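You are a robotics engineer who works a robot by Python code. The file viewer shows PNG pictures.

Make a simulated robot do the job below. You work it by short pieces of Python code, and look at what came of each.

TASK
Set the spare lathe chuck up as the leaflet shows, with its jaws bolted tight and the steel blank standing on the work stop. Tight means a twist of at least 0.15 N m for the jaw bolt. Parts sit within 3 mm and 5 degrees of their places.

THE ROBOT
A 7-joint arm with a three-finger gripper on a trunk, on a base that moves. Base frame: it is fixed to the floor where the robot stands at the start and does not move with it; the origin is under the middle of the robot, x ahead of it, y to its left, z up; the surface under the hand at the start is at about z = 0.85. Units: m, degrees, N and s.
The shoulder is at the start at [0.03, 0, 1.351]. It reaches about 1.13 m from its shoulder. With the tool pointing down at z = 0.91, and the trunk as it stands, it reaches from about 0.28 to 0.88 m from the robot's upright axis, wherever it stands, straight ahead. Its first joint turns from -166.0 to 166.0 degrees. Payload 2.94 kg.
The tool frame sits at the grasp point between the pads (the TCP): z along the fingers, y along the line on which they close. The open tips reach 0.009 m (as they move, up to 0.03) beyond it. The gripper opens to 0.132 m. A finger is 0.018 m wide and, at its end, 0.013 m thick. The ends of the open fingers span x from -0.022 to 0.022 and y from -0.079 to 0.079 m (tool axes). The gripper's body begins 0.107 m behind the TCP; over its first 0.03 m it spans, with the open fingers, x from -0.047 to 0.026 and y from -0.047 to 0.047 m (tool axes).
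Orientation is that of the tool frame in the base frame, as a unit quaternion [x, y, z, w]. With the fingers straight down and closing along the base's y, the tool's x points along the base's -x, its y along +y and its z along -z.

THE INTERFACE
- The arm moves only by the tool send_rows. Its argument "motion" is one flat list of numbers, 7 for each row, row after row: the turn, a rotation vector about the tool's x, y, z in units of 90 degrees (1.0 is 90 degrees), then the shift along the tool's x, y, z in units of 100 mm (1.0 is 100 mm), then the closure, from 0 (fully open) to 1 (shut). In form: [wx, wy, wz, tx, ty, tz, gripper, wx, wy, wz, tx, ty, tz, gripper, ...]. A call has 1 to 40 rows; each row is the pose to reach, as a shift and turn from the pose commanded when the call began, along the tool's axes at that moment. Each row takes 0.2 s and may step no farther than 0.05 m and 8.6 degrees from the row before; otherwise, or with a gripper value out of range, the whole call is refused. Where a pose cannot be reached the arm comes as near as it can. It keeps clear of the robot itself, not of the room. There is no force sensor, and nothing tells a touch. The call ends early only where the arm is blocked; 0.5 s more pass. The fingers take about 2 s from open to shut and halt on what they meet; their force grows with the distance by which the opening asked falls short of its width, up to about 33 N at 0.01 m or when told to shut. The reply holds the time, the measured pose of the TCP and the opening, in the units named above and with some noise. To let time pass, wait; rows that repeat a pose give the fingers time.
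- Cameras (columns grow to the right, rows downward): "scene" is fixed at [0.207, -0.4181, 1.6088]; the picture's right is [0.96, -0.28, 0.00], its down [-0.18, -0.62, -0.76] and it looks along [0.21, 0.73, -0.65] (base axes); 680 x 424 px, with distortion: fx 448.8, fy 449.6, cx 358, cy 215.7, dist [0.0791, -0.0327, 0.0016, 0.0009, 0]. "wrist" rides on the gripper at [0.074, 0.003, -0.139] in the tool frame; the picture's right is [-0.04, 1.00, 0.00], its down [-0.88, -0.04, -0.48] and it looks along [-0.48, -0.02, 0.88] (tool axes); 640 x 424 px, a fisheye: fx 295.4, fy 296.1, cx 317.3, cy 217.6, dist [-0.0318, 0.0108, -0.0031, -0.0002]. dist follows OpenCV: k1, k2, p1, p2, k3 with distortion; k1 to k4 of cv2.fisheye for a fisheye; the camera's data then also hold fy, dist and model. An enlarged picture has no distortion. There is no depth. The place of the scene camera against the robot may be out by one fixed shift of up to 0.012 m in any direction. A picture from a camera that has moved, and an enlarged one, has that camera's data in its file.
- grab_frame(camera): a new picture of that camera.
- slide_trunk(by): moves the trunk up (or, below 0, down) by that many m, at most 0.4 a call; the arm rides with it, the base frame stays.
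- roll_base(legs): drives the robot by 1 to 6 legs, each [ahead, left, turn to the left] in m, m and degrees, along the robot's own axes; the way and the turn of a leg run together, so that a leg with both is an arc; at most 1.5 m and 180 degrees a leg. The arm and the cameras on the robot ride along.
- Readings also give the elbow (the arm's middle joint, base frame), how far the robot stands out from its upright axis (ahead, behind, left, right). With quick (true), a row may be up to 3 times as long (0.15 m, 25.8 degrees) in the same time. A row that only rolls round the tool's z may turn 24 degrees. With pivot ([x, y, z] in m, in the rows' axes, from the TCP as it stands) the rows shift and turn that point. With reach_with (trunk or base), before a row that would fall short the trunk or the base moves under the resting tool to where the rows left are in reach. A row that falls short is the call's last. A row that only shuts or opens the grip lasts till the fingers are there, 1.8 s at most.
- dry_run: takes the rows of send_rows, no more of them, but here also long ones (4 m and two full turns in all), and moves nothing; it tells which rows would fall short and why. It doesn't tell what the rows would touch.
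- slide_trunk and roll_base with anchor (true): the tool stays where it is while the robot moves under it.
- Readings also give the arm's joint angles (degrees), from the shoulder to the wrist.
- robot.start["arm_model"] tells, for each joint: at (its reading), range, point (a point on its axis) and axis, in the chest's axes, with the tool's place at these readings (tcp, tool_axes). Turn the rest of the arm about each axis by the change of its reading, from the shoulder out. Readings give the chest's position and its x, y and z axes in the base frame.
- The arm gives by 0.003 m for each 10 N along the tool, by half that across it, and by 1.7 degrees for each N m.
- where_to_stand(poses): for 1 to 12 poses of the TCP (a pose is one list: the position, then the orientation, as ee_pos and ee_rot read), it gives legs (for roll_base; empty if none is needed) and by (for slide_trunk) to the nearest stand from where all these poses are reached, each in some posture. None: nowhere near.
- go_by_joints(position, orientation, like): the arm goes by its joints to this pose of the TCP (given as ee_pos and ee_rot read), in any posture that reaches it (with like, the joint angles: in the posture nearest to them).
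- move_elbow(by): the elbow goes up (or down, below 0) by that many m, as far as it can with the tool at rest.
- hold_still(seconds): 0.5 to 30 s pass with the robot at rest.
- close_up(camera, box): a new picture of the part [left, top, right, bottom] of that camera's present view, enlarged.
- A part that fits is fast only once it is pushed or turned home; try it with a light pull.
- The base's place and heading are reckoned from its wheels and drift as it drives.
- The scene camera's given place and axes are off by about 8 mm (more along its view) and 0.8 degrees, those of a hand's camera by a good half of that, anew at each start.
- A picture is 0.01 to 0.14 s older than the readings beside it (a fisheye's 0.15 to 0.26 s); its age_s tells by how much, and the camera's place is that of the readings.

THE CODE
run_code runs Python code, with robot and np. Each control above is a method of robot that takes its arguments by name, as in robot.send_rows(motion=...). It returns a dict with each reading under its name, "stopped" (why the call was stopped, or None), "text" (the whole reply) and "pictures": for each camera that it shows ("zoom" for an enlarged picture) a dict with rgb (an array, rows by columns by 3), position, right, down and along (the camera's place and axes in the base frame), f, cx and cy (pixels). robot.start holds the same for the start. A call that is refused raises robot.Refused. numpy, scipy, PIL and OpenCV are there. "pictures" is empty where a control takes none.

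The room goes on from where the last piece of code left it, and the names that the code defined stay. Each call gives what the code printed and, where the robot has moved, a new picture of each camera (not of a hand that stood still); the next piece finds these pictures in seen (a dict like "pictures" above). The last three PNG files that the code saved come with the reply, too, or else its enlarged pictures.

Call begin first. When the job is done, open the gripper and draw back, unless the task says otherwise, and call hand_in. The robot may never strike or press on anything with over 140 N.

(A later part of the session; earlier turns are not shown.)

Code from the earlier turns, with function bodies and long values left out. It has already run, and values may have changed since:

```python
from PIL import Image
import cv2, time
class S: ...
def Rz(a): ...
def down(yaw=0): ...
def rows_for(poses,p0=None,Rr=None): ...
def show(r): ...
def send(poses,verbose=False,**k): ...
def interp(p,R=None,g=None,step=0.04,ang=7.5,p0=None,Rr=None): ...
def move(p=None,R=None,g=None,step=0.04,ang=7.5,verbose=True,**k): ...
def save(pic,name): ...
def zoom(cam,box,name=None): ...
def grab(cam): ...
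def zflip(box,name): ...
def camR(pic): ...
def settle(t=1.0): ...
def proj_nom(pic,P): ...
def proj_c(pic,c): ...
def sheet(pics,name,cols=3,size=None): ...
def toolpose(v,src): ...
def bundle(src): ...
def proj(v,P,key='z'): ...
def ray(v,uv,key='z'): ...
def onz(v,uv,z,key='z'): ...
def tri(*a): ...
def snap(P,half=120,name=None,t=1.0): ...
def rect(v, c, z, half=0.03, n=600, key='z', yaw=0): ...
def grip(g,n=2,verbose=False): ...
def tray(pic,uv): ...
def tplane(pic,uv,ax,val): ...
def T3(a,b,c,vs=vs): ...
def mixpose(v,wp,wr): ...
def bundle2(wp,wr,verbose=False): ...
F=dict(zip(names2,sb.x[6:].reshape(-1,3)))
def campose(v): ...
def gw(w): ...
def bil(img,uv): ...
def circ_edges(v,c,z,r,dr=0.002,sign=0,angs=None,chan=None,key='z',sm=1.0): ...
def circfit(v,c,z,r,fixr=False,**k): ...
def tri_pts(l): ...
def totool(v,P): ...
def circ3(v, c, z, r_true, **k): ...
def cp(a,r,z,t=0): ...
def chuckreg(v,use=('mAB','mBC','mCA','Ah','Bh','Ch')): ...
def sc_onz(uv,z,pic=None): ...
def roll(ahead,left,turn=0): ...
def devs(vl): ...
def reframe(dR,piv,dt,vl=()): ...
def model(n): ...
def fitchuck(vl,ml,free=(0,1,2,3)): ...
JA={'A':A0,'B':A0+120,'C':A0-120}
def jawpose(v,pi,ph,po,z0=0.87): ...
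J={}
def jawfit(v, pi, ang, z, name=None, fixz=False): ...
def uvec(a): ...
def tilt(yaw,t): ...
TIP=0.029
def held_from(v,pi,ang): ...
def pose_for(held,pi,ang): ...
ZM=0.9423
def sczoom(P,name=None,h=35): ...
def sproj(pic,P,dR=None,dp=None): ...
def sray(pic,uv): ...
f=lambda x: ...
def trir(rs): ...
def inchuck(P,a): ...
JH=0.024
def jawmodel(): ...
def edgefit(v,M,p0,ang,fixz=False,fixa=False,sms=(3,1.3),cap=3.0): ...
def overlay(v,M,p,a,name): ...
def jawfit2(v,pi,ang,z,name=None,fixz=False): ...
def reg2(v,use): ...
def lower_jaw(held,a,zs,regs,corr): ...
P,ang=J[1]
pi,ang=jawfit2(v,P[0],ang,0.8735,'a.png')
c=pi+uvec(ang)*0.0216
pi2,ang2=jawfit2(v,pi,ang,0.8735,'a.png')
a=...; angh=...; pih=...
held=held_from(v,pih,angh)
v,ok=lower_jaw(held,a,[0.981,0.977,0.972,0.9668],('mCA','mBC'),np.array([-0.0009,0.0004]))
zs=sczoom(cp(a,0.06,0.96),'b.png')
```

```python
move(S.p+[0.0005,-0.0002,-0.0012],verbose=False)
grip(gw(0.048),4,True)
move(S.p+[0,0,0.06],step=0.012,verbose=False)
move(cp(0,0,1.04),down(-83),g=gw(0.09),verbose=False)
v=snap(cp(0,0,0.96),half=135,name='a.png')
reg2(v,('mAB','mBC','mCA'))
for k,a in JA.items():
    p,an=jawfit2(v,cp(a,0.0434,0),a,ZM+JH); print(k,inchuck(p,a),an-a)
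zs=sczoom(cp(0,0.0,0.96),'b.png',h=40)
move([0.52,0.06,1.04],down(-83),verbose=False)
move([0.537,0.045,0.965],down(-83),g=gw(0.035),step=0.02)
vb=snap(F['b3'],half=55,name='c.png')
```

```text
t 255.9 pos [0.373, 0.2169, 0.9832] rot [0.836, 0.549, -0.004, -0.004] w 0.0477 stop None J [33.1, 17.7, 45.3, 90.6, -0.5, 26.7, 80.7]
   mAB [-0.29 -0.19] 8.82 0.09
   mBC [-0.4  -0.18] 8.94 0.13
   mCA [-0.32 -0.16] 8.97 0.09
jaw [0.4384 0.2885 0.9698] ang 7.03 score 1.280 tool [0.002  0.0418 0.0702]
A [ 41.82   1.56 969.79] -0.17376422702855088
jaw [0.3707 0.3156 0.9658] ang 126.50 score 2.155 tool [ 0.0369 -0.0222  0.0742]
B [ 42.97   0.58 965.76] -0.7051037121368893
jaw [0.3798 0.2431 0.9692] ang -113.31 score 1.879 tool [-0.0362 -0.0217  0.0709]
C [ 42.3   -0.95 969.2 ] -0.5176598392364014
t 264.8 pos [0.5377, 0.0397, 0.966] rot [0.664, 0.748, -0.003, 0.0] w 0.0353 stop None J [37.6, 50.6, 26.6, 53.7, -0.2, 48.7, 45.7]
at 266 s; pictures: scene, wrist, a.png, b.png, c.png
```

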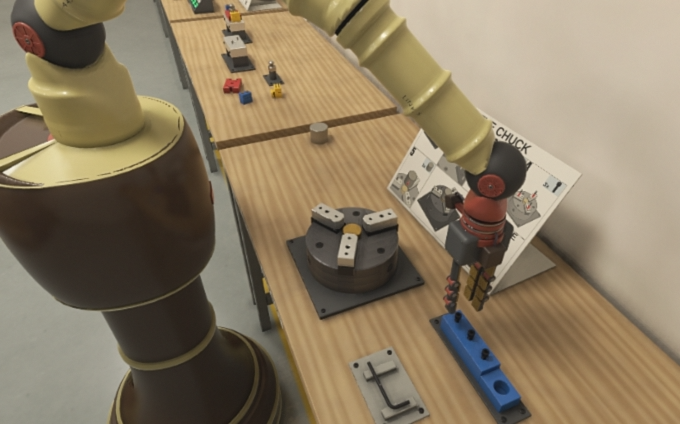

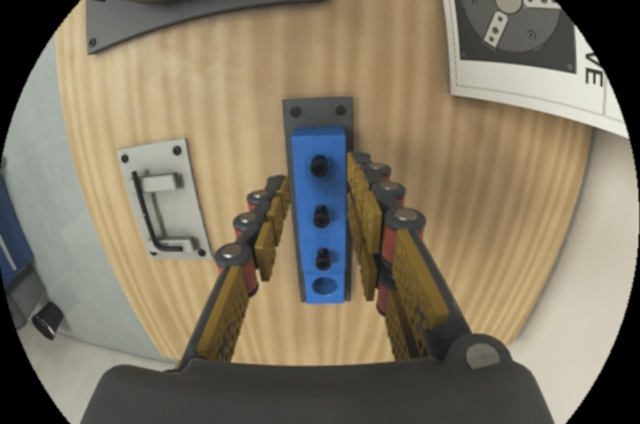

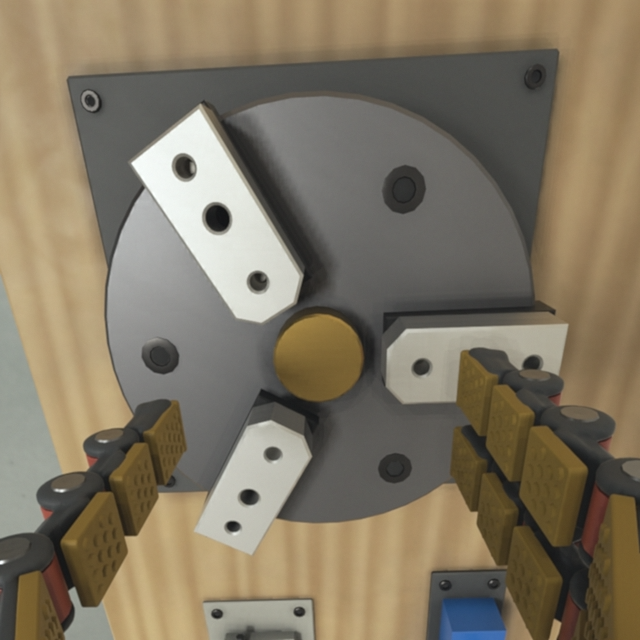

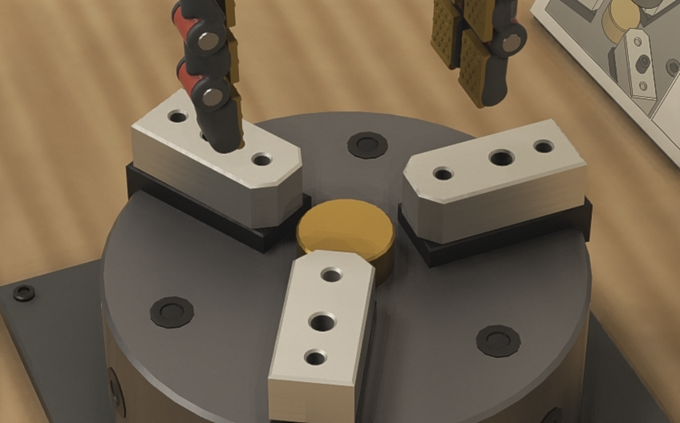

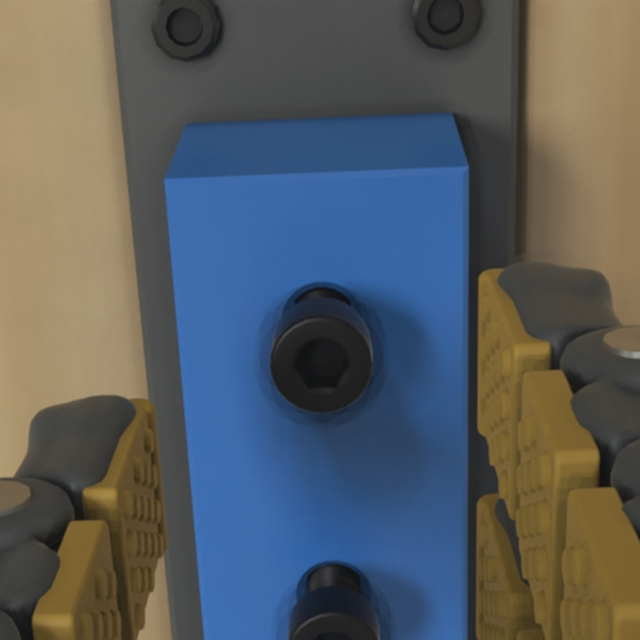

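```python
vb1_=snap(F['b2'],half=90,t=0)
move([0.542,0.006,0.965],down(97),ang=8,verbose=False)
vb2_=snap(F['b2'],half=90)
def headfit(v,P,r=0.0065,angs=None):
    return circfit(v,P,P[2],r,dr=0.0012,sign=0,angs=angs)
ims=[]
for v in (vb1_,vb2_):
    for n in ('b3','b2','b1'):
        im=rect(v,F[n],0.905,half=0.015,n=600); ims.append(np.clip(im.astype(float)*2,0,255).astype(np.uint8))
sheet(ims,'a.png'); print(devs([vb1_,vb2_]))
```

```text
[[ 0.4599 -5.2029  1.1001 -0.1777  0.15   -0.231 ]
 [ 1.2269 -4.7873  1.9623  0.0867  0.1714 -0.3388]]
at 272 s; pictures: scene, wrist, a.png
```

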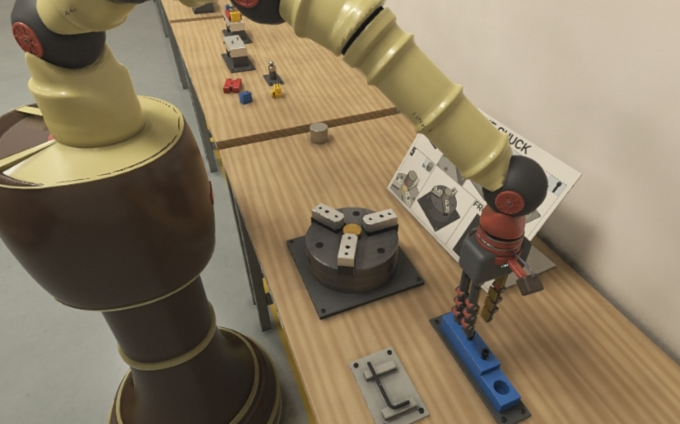

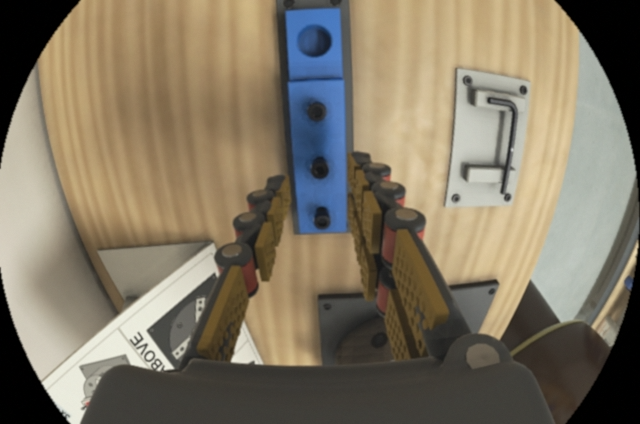

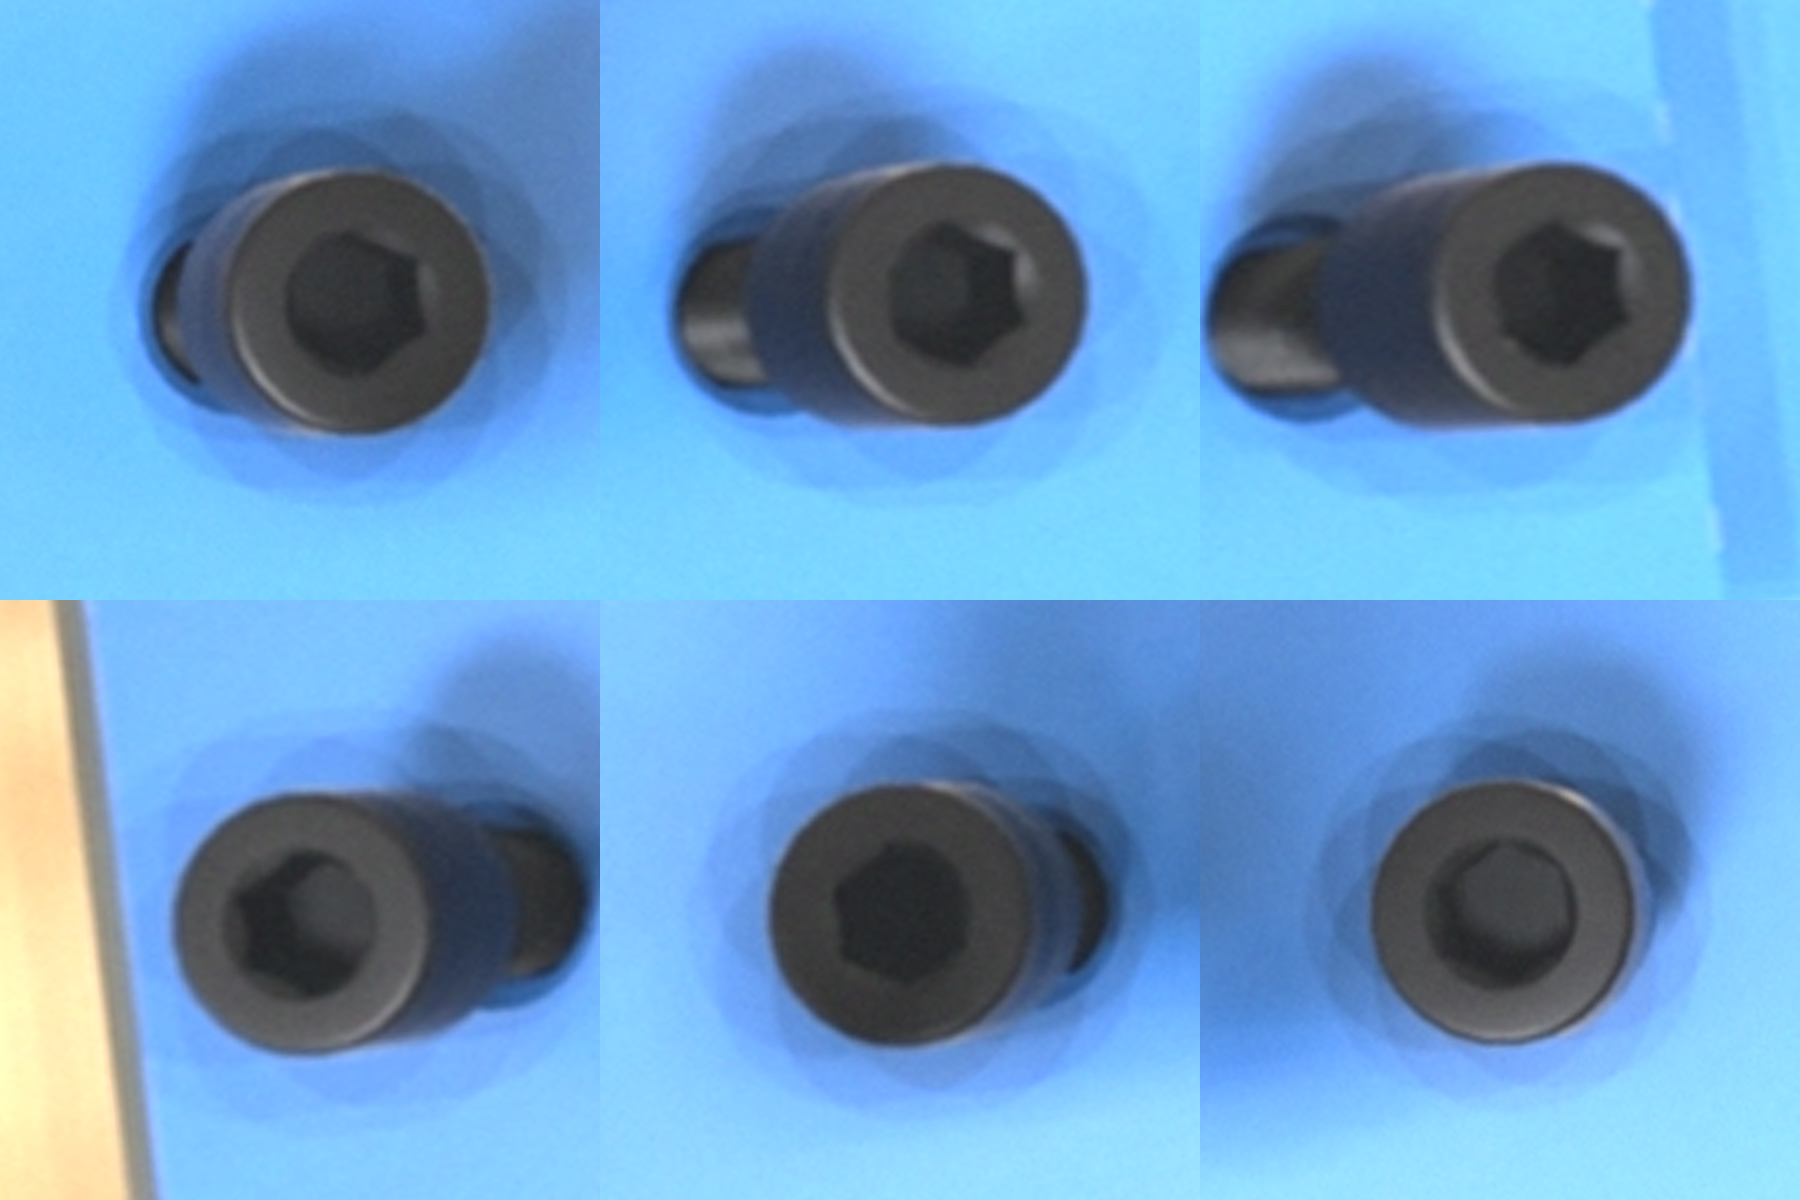

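```python
def rpt(c,z,uv,half,n=600,yaw=0):
    a=(uv[0]-n/2+0.5)/n*2*half; b=(uv[1]-n/2+0.5)/n*2*half
    return Rz(yaw).apply([-b,-a,0])+[c[0],c[1],z]
B={}
for n,u1,u2 in [('b3',(360,302),(301,323)),('b2',(358,294),(299,315)),('b1',(363,293),(302,313))]:
    B[n],e=tri_pts([(vb1_,rpt(F[n],0.905,u1,0.015)),(vb2_,rpt(F[n],0.905,u2,0.015))]); print(n,B[n],e)
TIPB=0.028
b=B['b3']
move([b[0],b[1],b[2]+0.012+TIPB],down(97),g=gw(0.028),step=0.015)
v=snap(b,half=50,name='a.png')
Image.fromarray(np.clip(rect(v,b,b[2],half=0.015)*2.0,0,255).astype(np.uint8)).save('b.png')
sczoom(b,'c.png');
```

```text
b3 [0.5364 0.0471 0.9083] [np.float64(0.4), np.float64(0.4)]
b2 [0.5417 0.0051 0.9083] [np.float64(0.4), np.float64(0.4)]
b1 [ 0.547  -0.0368  0.9084] [np.float64(0.37), np.float64(0.37)]
t 273.1 pos [0.5392, 0.0409, 0.9503] rot [0.747, -0.665, -0.002, 0.001] w 0.0283 stop None J [37.6, 52.4, 26.1, 53.6, 0.0, 47.8, -134.2]
at 274 s; pictures: scene, wrist, a.png, b.png, c.png
```

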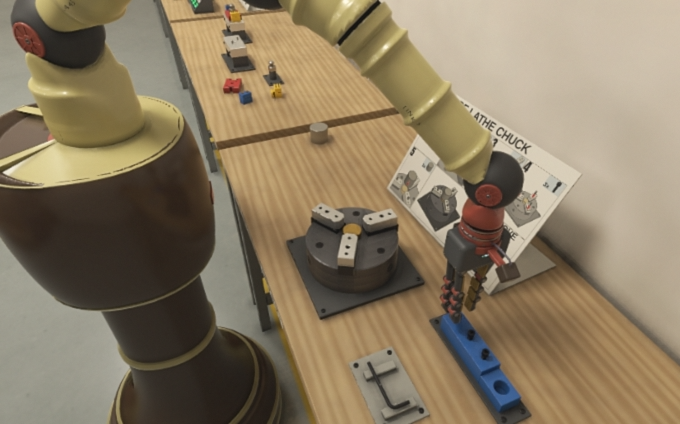

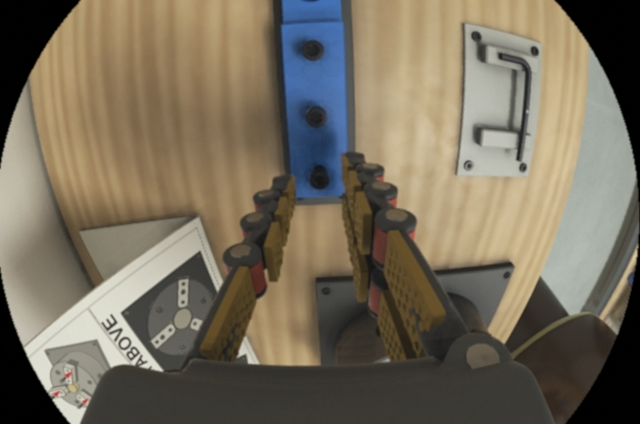

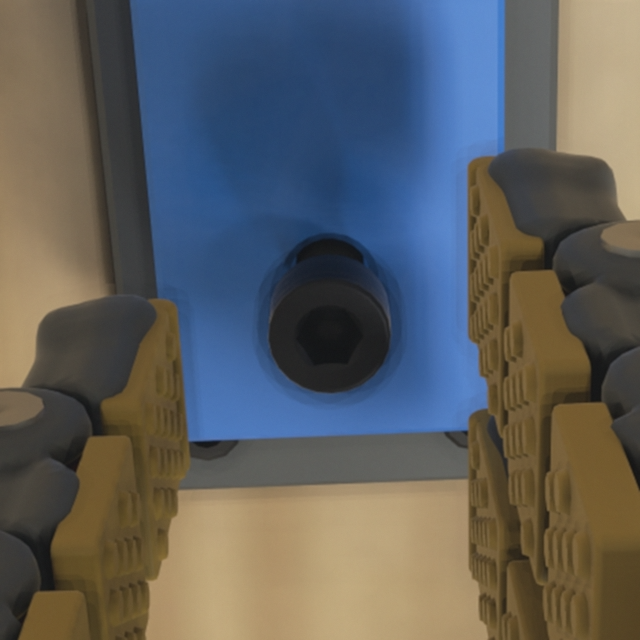

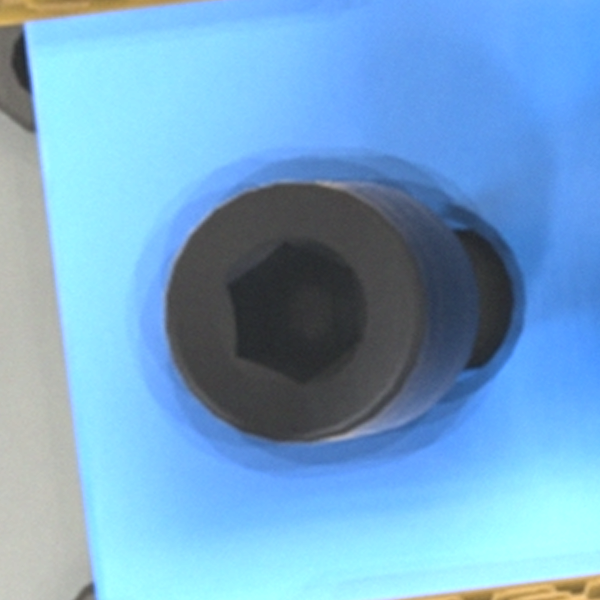

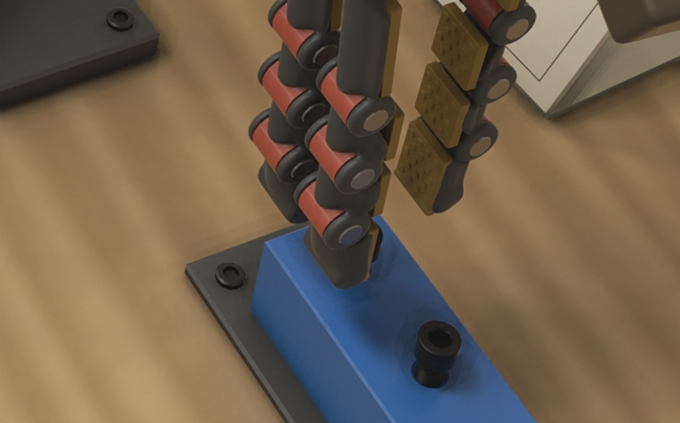

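```python
def bright(im,k=2.0): return np.clip(im*float(k),0,255).astype(np.uint8)
move([0.5365,0.0474,0.9278],step=0.006)
v1=snap(b,half=50,t=0.6)
grip(1.0,4,True)
v2=snap(b,half=50,t=0.6)
move(S.p+[0,0,0.045],step=0.004); move(S.p+[0,0,0.03],step=0.015)
v3=snap(S.p-[0,0,0.02],half=50)
sheet([bright(x['z']['rgb'],1.5) for x in (v1,v2,v3)],'a.png')
sczoom(S.p-[0,0,0.04],'b.png');
```

```text
t 275.3 pos [0.5389, 0.0398, 0.9303] rot [0.747, -0.665, -0.002, 0.0] w 0.0283 stop None J [37.6, 54.4, 26.2, 52.5, 0.1, 46.8, -134.3]
t 277.7 pos [0.5386, 0.0422, 0.9304] rot [0.746, -0.666, 0.001, -0.002] w 0.011 stop None J [37.6, 53.9, 26.5, 53.0, 0.4, 46.2, -134.5]
t 281.2 pos [0.5374, 0.0412, 0.9751] rot [0.746, -0.666, 0.001, -0.002] w 0.011 stop None J [37.7, 49.8, 26.1, 55.2, 0.4, 48.5, -134.5]
t 283.0 pos [0.5373, 0.0415, 1.005] rot [0.747, -0.665, -0.001, 0.0] w 0.011 stop None J [37.6, 47.4, 25.5, 56.3, 0.1, 50.8, -134.3]
at 284 s; pictures: scene, wrist, a.png, b.png
```

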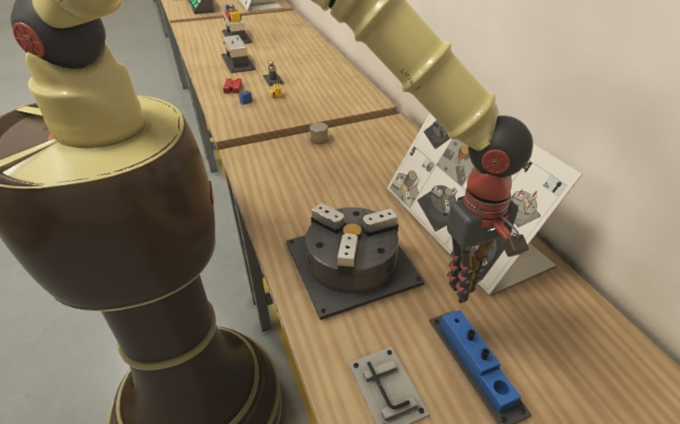

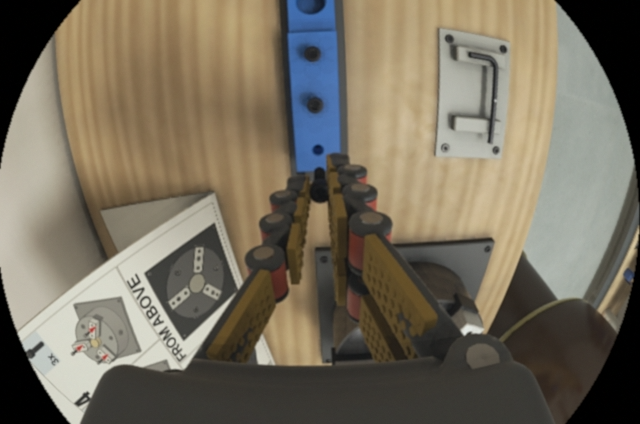

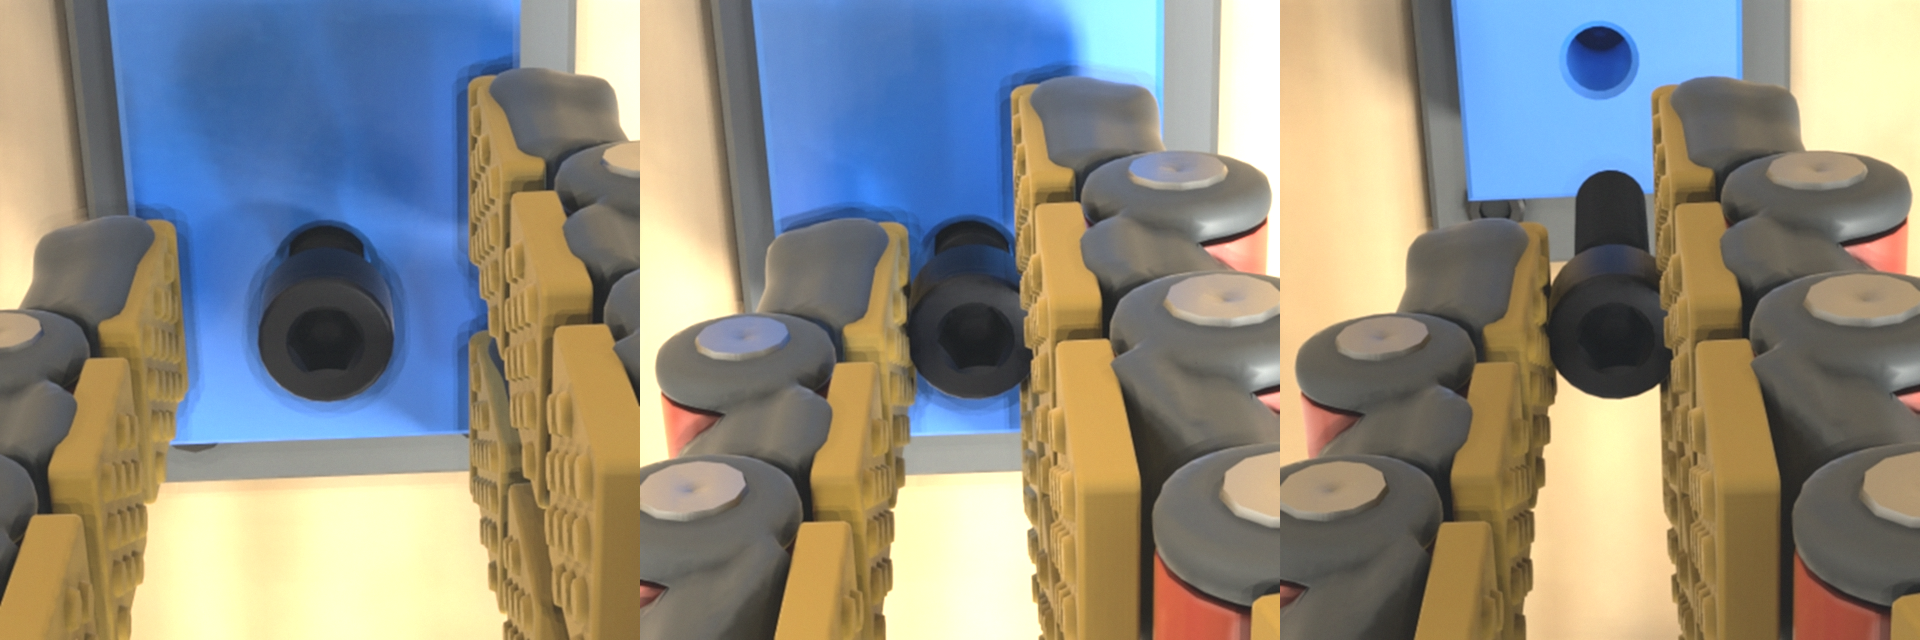

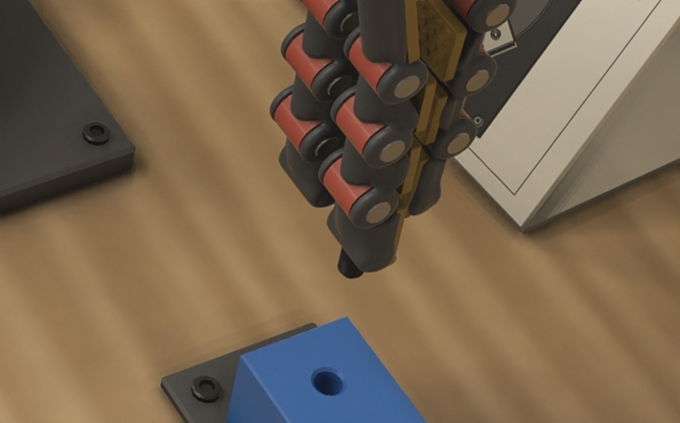

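```python
hc=tplane(v3['z'],(333,337),2,0.0195); print('head',hc)
print('tip (edge at x=+3.3mm)',tplane(v3['z'],(330,171),0,hc[0]+0.0033))
hole=lambda k,z=ZM+JH: cp(JA[k],0.0696,z)
move([0.52,0.08,1.07],verbose=False)
hb=np.array([hc[0],hc[1],0.0195])
def bolt_pose(P,yaw,hb_=None):
    R=down(yaw); return np.array(P)-R.apply(hb if hb_ is None else hb_),R
p,R=bolt_pose(hole('A',1.045),97); move(p,R,verbose=False)
p,R=bolt_pose(hole('A',1.018),97); move(p,R,step=0.01)
v=snap(hole('A'),half=50); Image.fromarray(bright(v['z']['rgb'],1.3)).save('a.png')
zs=sczoom(hole('A',0.98),'b.png')
print(sproj(zs,[hole('A',z) for z in (0.9663,0.975,0.98,0.985)]))
```

```text
head [-0.0002  0.001   0.0195]
tip (edge at x=+3.3mm) [0.0031 0.0006 0.0585]
t 288.1 pos [0.4682, 0.2857, 1.0378] rot [0.747, -0.665, -0.001, 0.0] w 0.011 stop None J [22.0, 19.1, 38.6, 87.0, 0.2, 35.2, -118.8]
[[349.3252 246.3783]
 [350.3036 227.9972]
 [350.871  217.3368]
 [351.4422 206.605 ]]
at 289 s; pictures: scene, wrist, a.png, b.png
```

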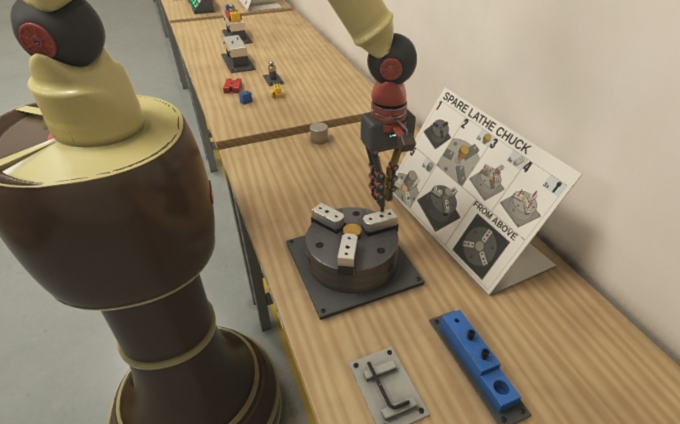

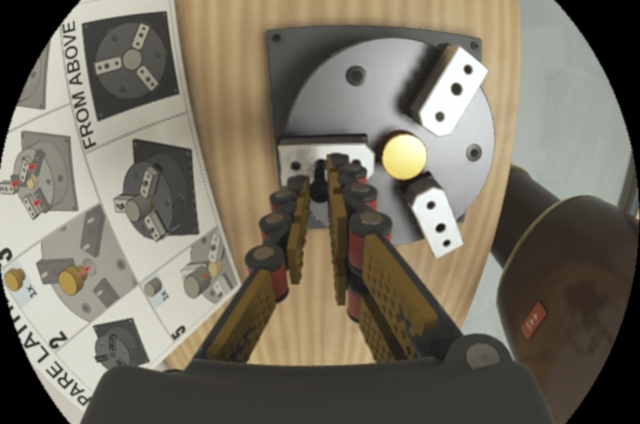

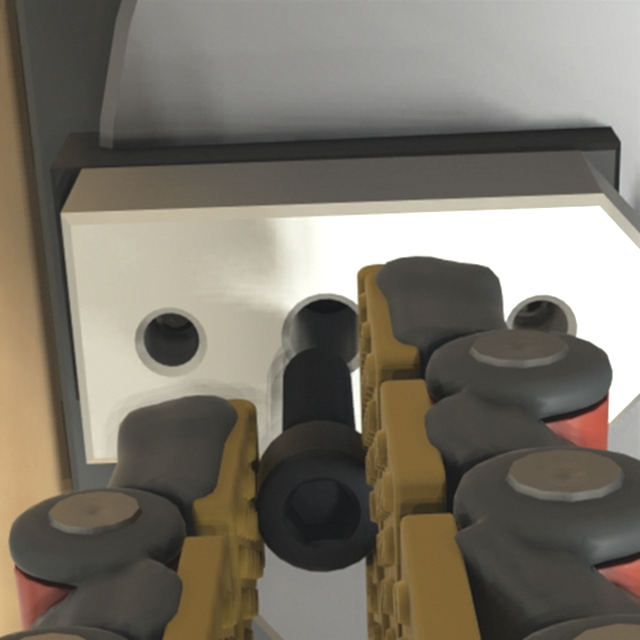

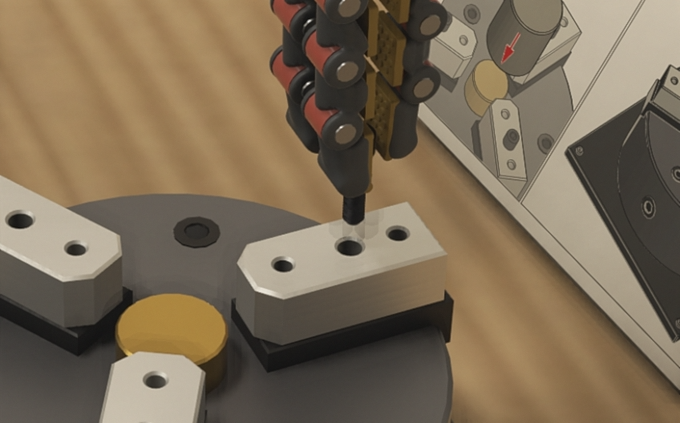

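```python
def jawoff(v,k):
    a=JA[k]; o=[]
    for r_ in (0.0434,0.0888):
        P=cp(a,r_,ZM+JH); X,r,e=circfit(v,P,P[2],0.0044,sign=1,dr=0.0007,fixr=True); o.append(X-P); print(r_,((X-P)*1000).round(2),round(e,2))
    return o
po=onz(v,(171,340),ZM+JH); pi_=onz(v,(542,326),ZM+JH); hh=po+(pi_-po)*0.423; print((hh-hole('A'))*1000, np.linalg.norm(po-pi_))
tipb=np.array([-0.0002,0.0007,0.0585])
p,R=bolt_pose(np.r_[hh[:2],0.9695],97,tipb); move(p,R,step=0.004)
v=snap(hole('A'),half=50); Image.fromarray(bright(v['z']['rgb'],1.3)).save('a.png')
zs=sczoom(hole('A',0.98),'b.png')
print(proj(v,[hole('A'),hh]))
```

```text
[-0.8782 -0.707   0.    ] 0.04581477688543022
t 290.1 pos [0.4691, 0.2855, 1.0292] rot [0.747, -0.665, -0.001, 0.0] w 0.011 stop None J [22.1, 19.9, 39.0, 86.6, 0.2, 34.3, -118.9]
[[323.3259 337.4312]
 [331.1964 332.3403]]
at 291 s; pictures: scene, wrist, a.png, b.png
```

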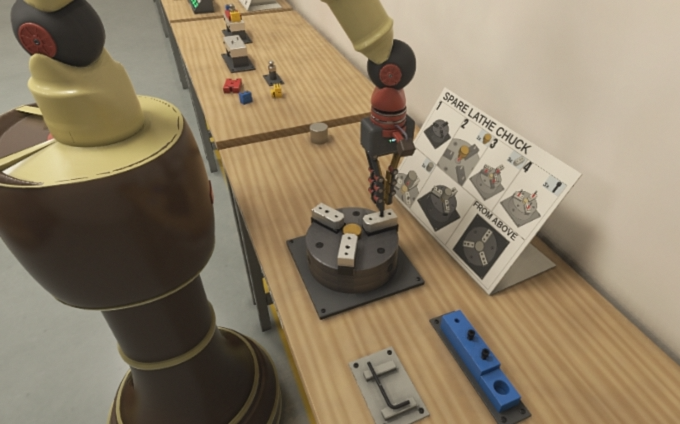

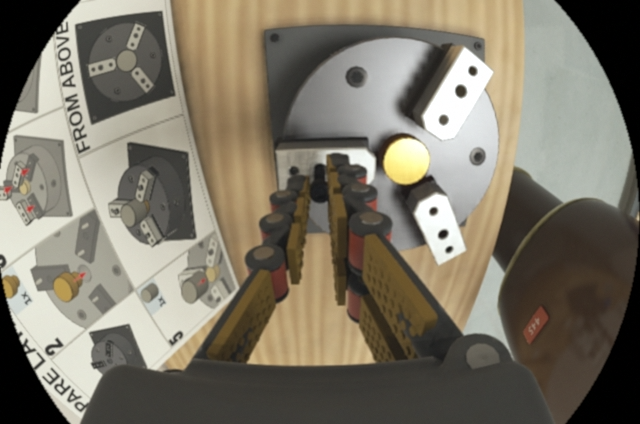

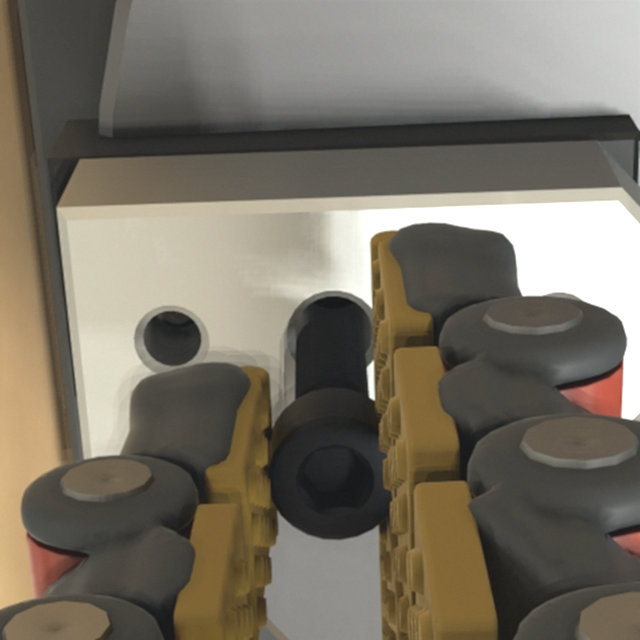

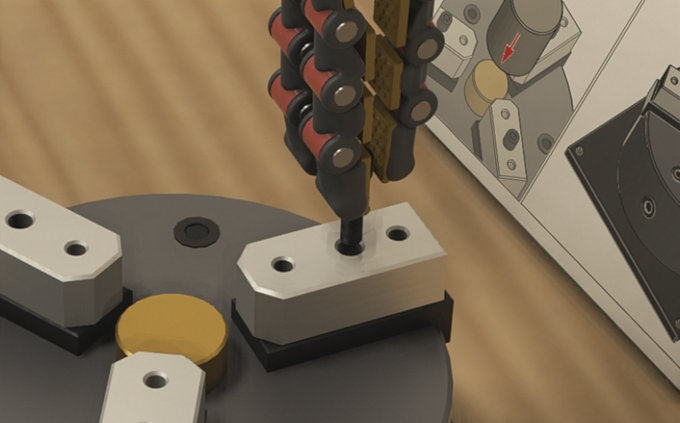

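```python
def headpix(v): 
    return None
ims=[]
for z in [1.02,1.01,1.004,1.001,0.998]:
    move([S.p[0],S.p[1],z],step=0.003,verbose=False)
    v=snap(S.p-[0,0,0.02],half=50,t=0.5); d=devs([v])[0]; print(z,d.round(2)); ims.append(bright(v['z']['rgb'],1.5))
    if d[2]>4: break
sheet(ims,'a.png')
zs=sczoom(hole('A',0.98),'b.png')
```

```text
1.02 [ 2.33 -5.17  0.92  0.1   0.14 -0.43]
1.01 [ 1.69 -6.54  1.07  0.09  0.12 -0.36]
1.004 [ 1.65 -5.44  1.49  0.11  0.13 -0.38]
1.001 [ 1.54 -5.21  1.6   0.17  0.04 -0.36]
0.998 [ 1.78 -4.69  3.09  0.11  0.04 -0.4 ]
at 298 s; pictures: scene, wrist, a.png, b.png
```

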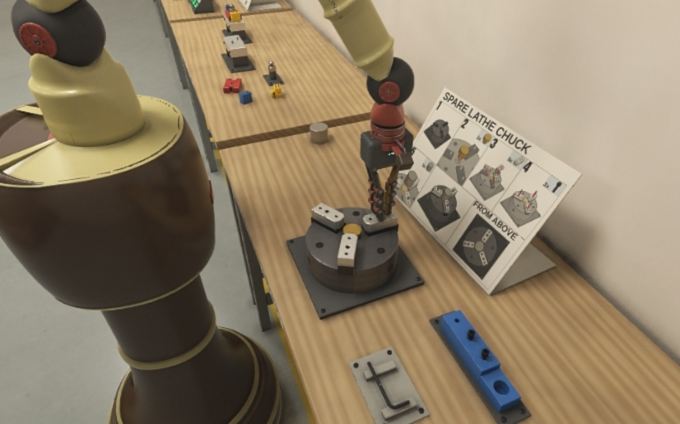

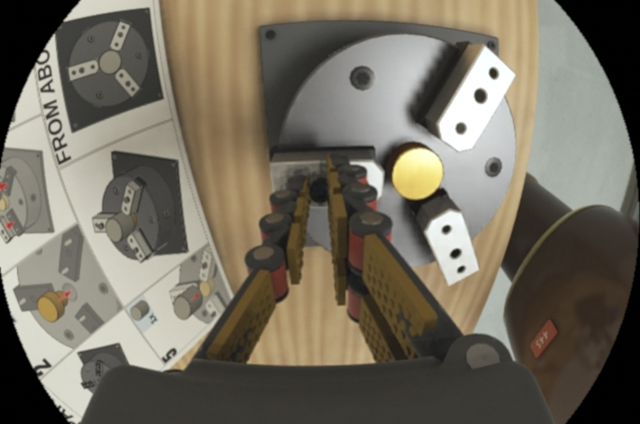

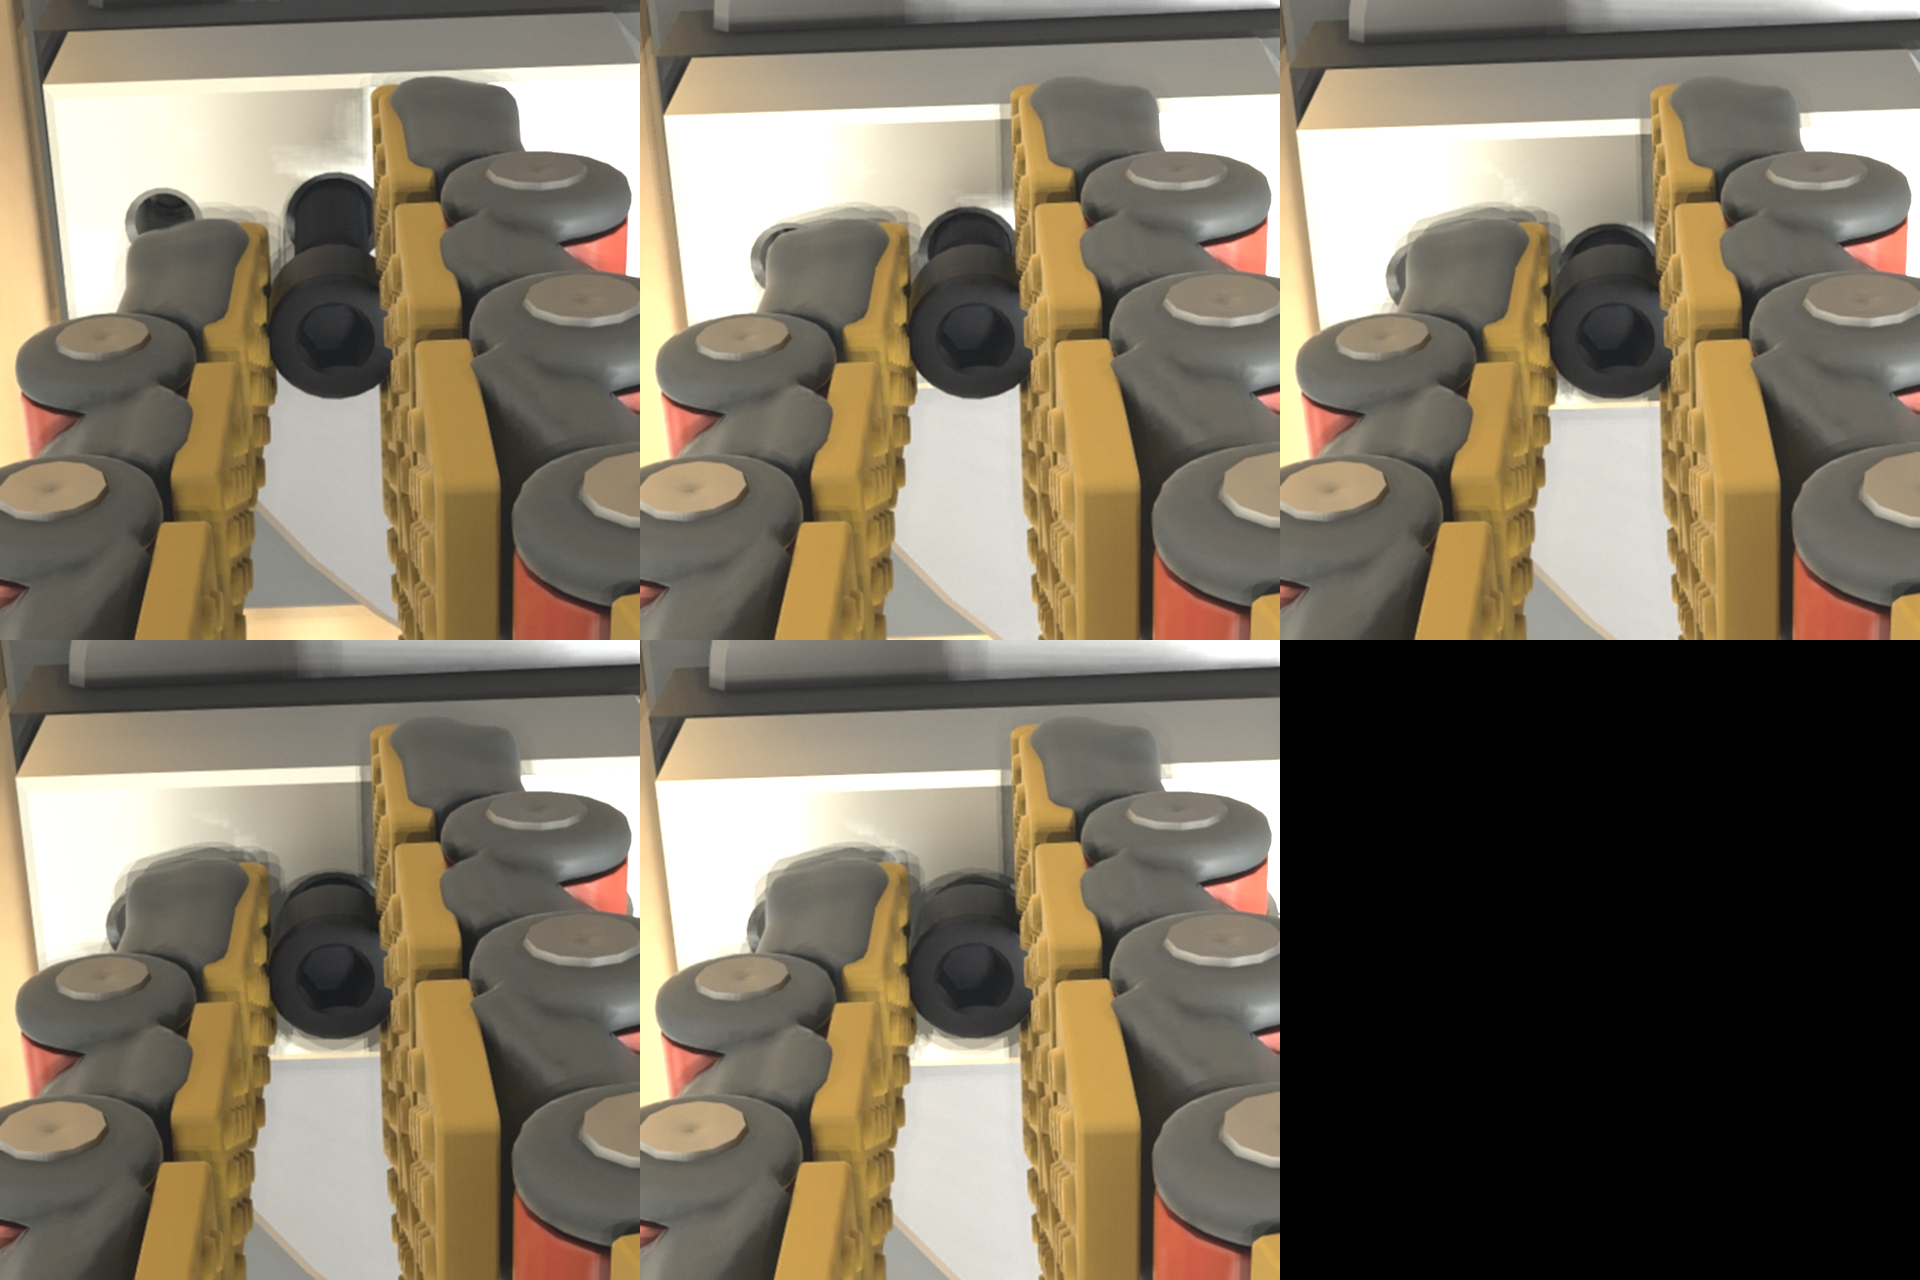

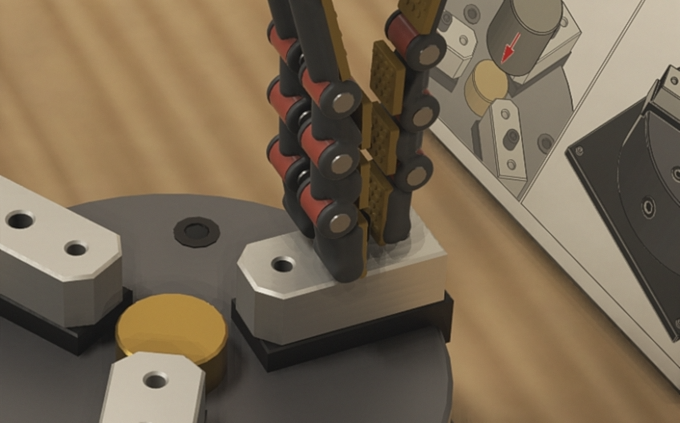

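```python
def cur_yaw():
    x=-S.R.apply([1,0,0]); return np.degrees(np.arctan2(x[1],x[0]))
S.yaw=97.0
def turn(ax,dyaw,dz=0.0,off=(-0.0001,0.0009),g=None,stepa=8.0):
    n=int(np.ceil(abs(dyaw)/stepa)); z0=S.p[2]; y0=S.yaw; g=S.g if g is None else g; ps=[]
    for i in range(1,n+1):
        R=down(y0+dyaw*i/n); o=R.apply([off[0],off[1],0]); ps.append((np.array([ax[0]-o[0],ax[1]-o[1],z0+dz*i/n]),R,g))
    for i in range(0,n,20):
        r=send(ps[i:i+20])
        if r['stopped']: break
    S.yaw=y0+((cur_yaw()-y0-dyaw+180)%360-180)+dyaw
    return r
axA=(S.p+S.R.apply([-0.0001,0.0009,0]))[:2]; print(axA)
ims=[]
for i in range(3):
    turn(axA,-92,dz=-0.0003)
    v=snap(S.p-[0,0,0.02],half=50,t=0.5); d=devs([v])[0]; print(S.yaw,S.p,d.round(2),v['r']['grip_width'],v['r']['joint angles'][6]); ims.append(bright(v['z']['rgb'],1.5))
sheet(ims,'a.png')
zs=sczoom(hole('A',0.98),'b.png')
```

```text
[0.4651 0.2896]
5.0 [0.4651 0.2887 0.9977] [ 2.44 -5.36  2.62  0.18  0.02 -0.3 ] 0.011 -27.3
-87.0 [0.4642 0.2896 0.9974] [ 3.13 -5.42  2.16 -0.06 -0.16 -0.28] 0.011 64.9
-179.0 [0.4652 0.2905 0.9971] [ 1.93 -4.37  2.5  -0.23 -0.02 -0.61] 0.011 157.7
at 308 s; pictures: scene, wrist, a.png, b.png
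```

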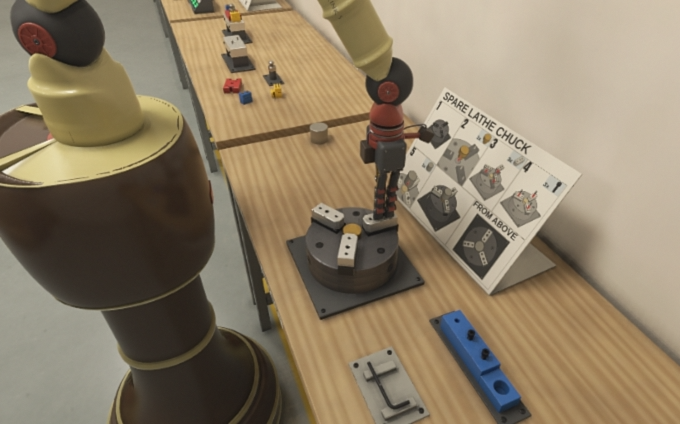

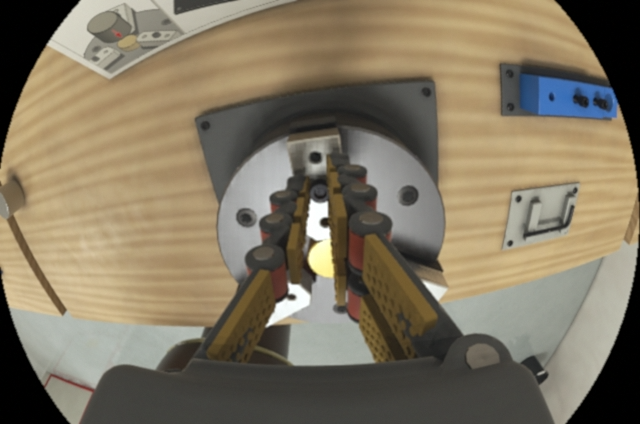

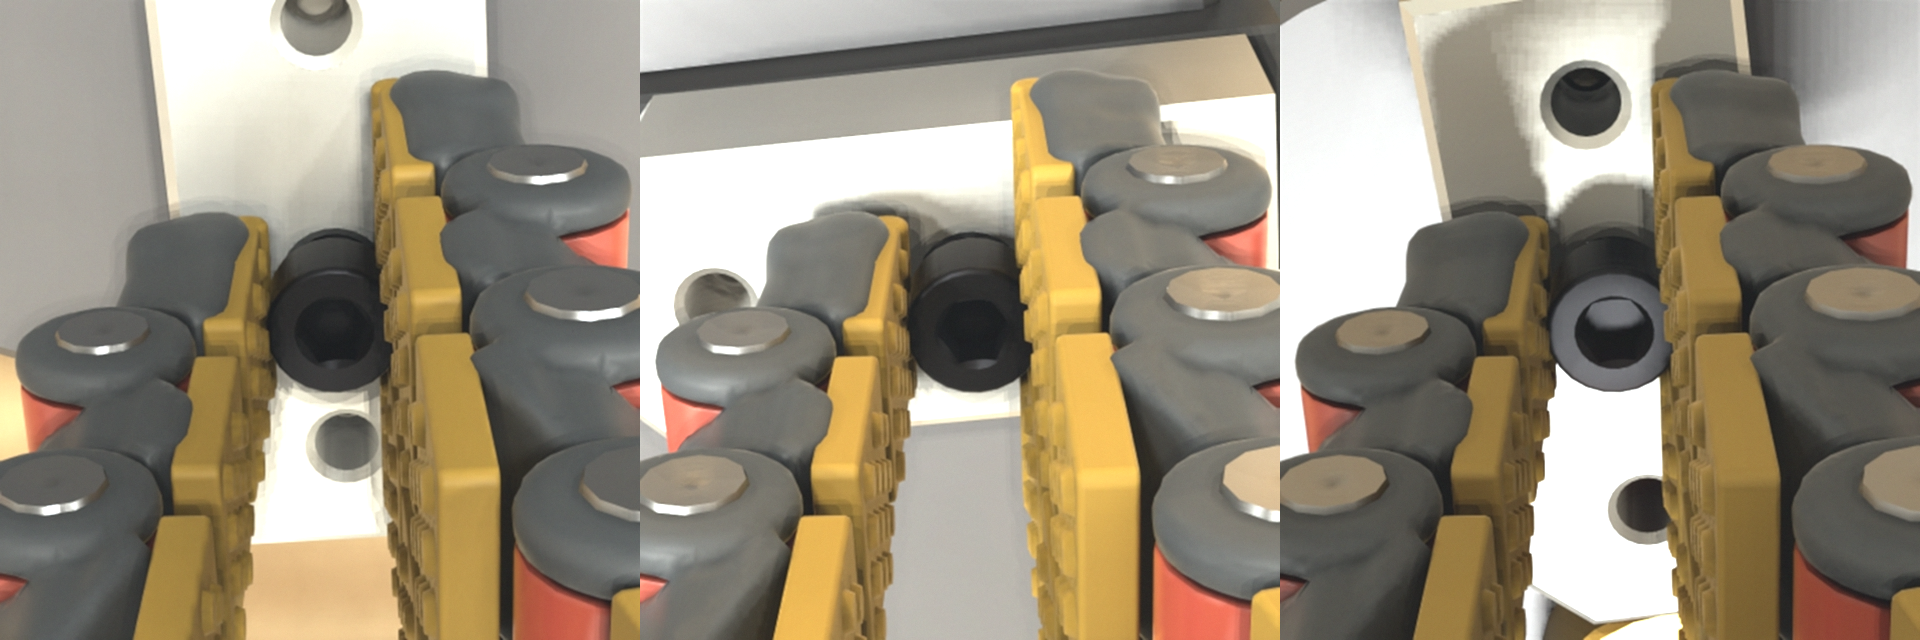

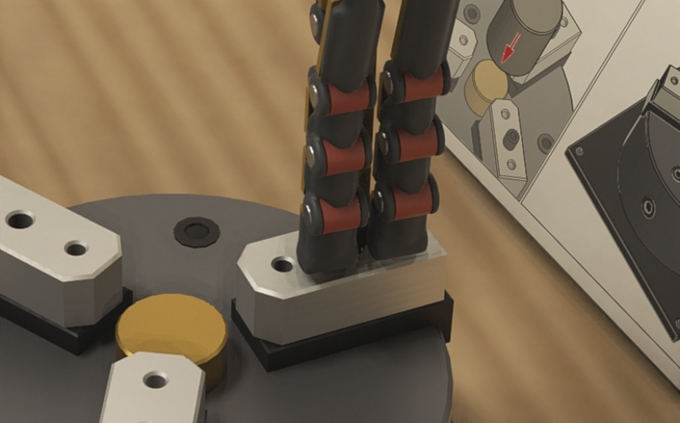

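```python
def rollto(yaw):
    d=yaw-S.yaw; n=int(np.ceil(abs(d)/22)); y0=S.yaw; R=S.R
    if n==0: return
    ps=[(S.p.copy(),R*Rz(-d*i/n),S.g) for i in range(1,n+1)]
    for i in range(0,n,7):
        r=send(ps[i:i+7])
        if r['stopped']: raise RuntimeError('stopped')
    S.yaw=yaw
grip(gw(0.028),3,True)
move([axA[0],axA[1],S.p[2]+0.012],verbose=False)
rollto(70)
v=snap(hole('A',0.978),half=50,t=0.6)
zs=sczoom(hole('A',0.98),h=25)
im=bright(zs['rgb'],1.4)
for z in (0.9663,0.9743,0.98):
    u=sproj(zs,hole('A',z))[0]; cv2.circle(im,(int(u[0]),int(u[1])),1,(255,0,0),-1); print(z,u)
Image.fromarray(im).save('b.png'); Image.fromarray(bright(v['z']['rgb'],1.5)).save('a.png')
```

```text
t 309.0 pos [0.4667, 0.2847, 0.9984] rot [1.0, 0.007, -0.001, 0.002] w 0.0278 stop None J [21.9, 22.6, 40.0, 85.9, -0.3, 31.2, 157.3]
0.9663 [352.8293 260.3898]
0.9743 [354.0888 236.7266]
0.98 [354.9945 219.7125]
at 314 s; pictures: scene, wrist, b.png, a.png
```

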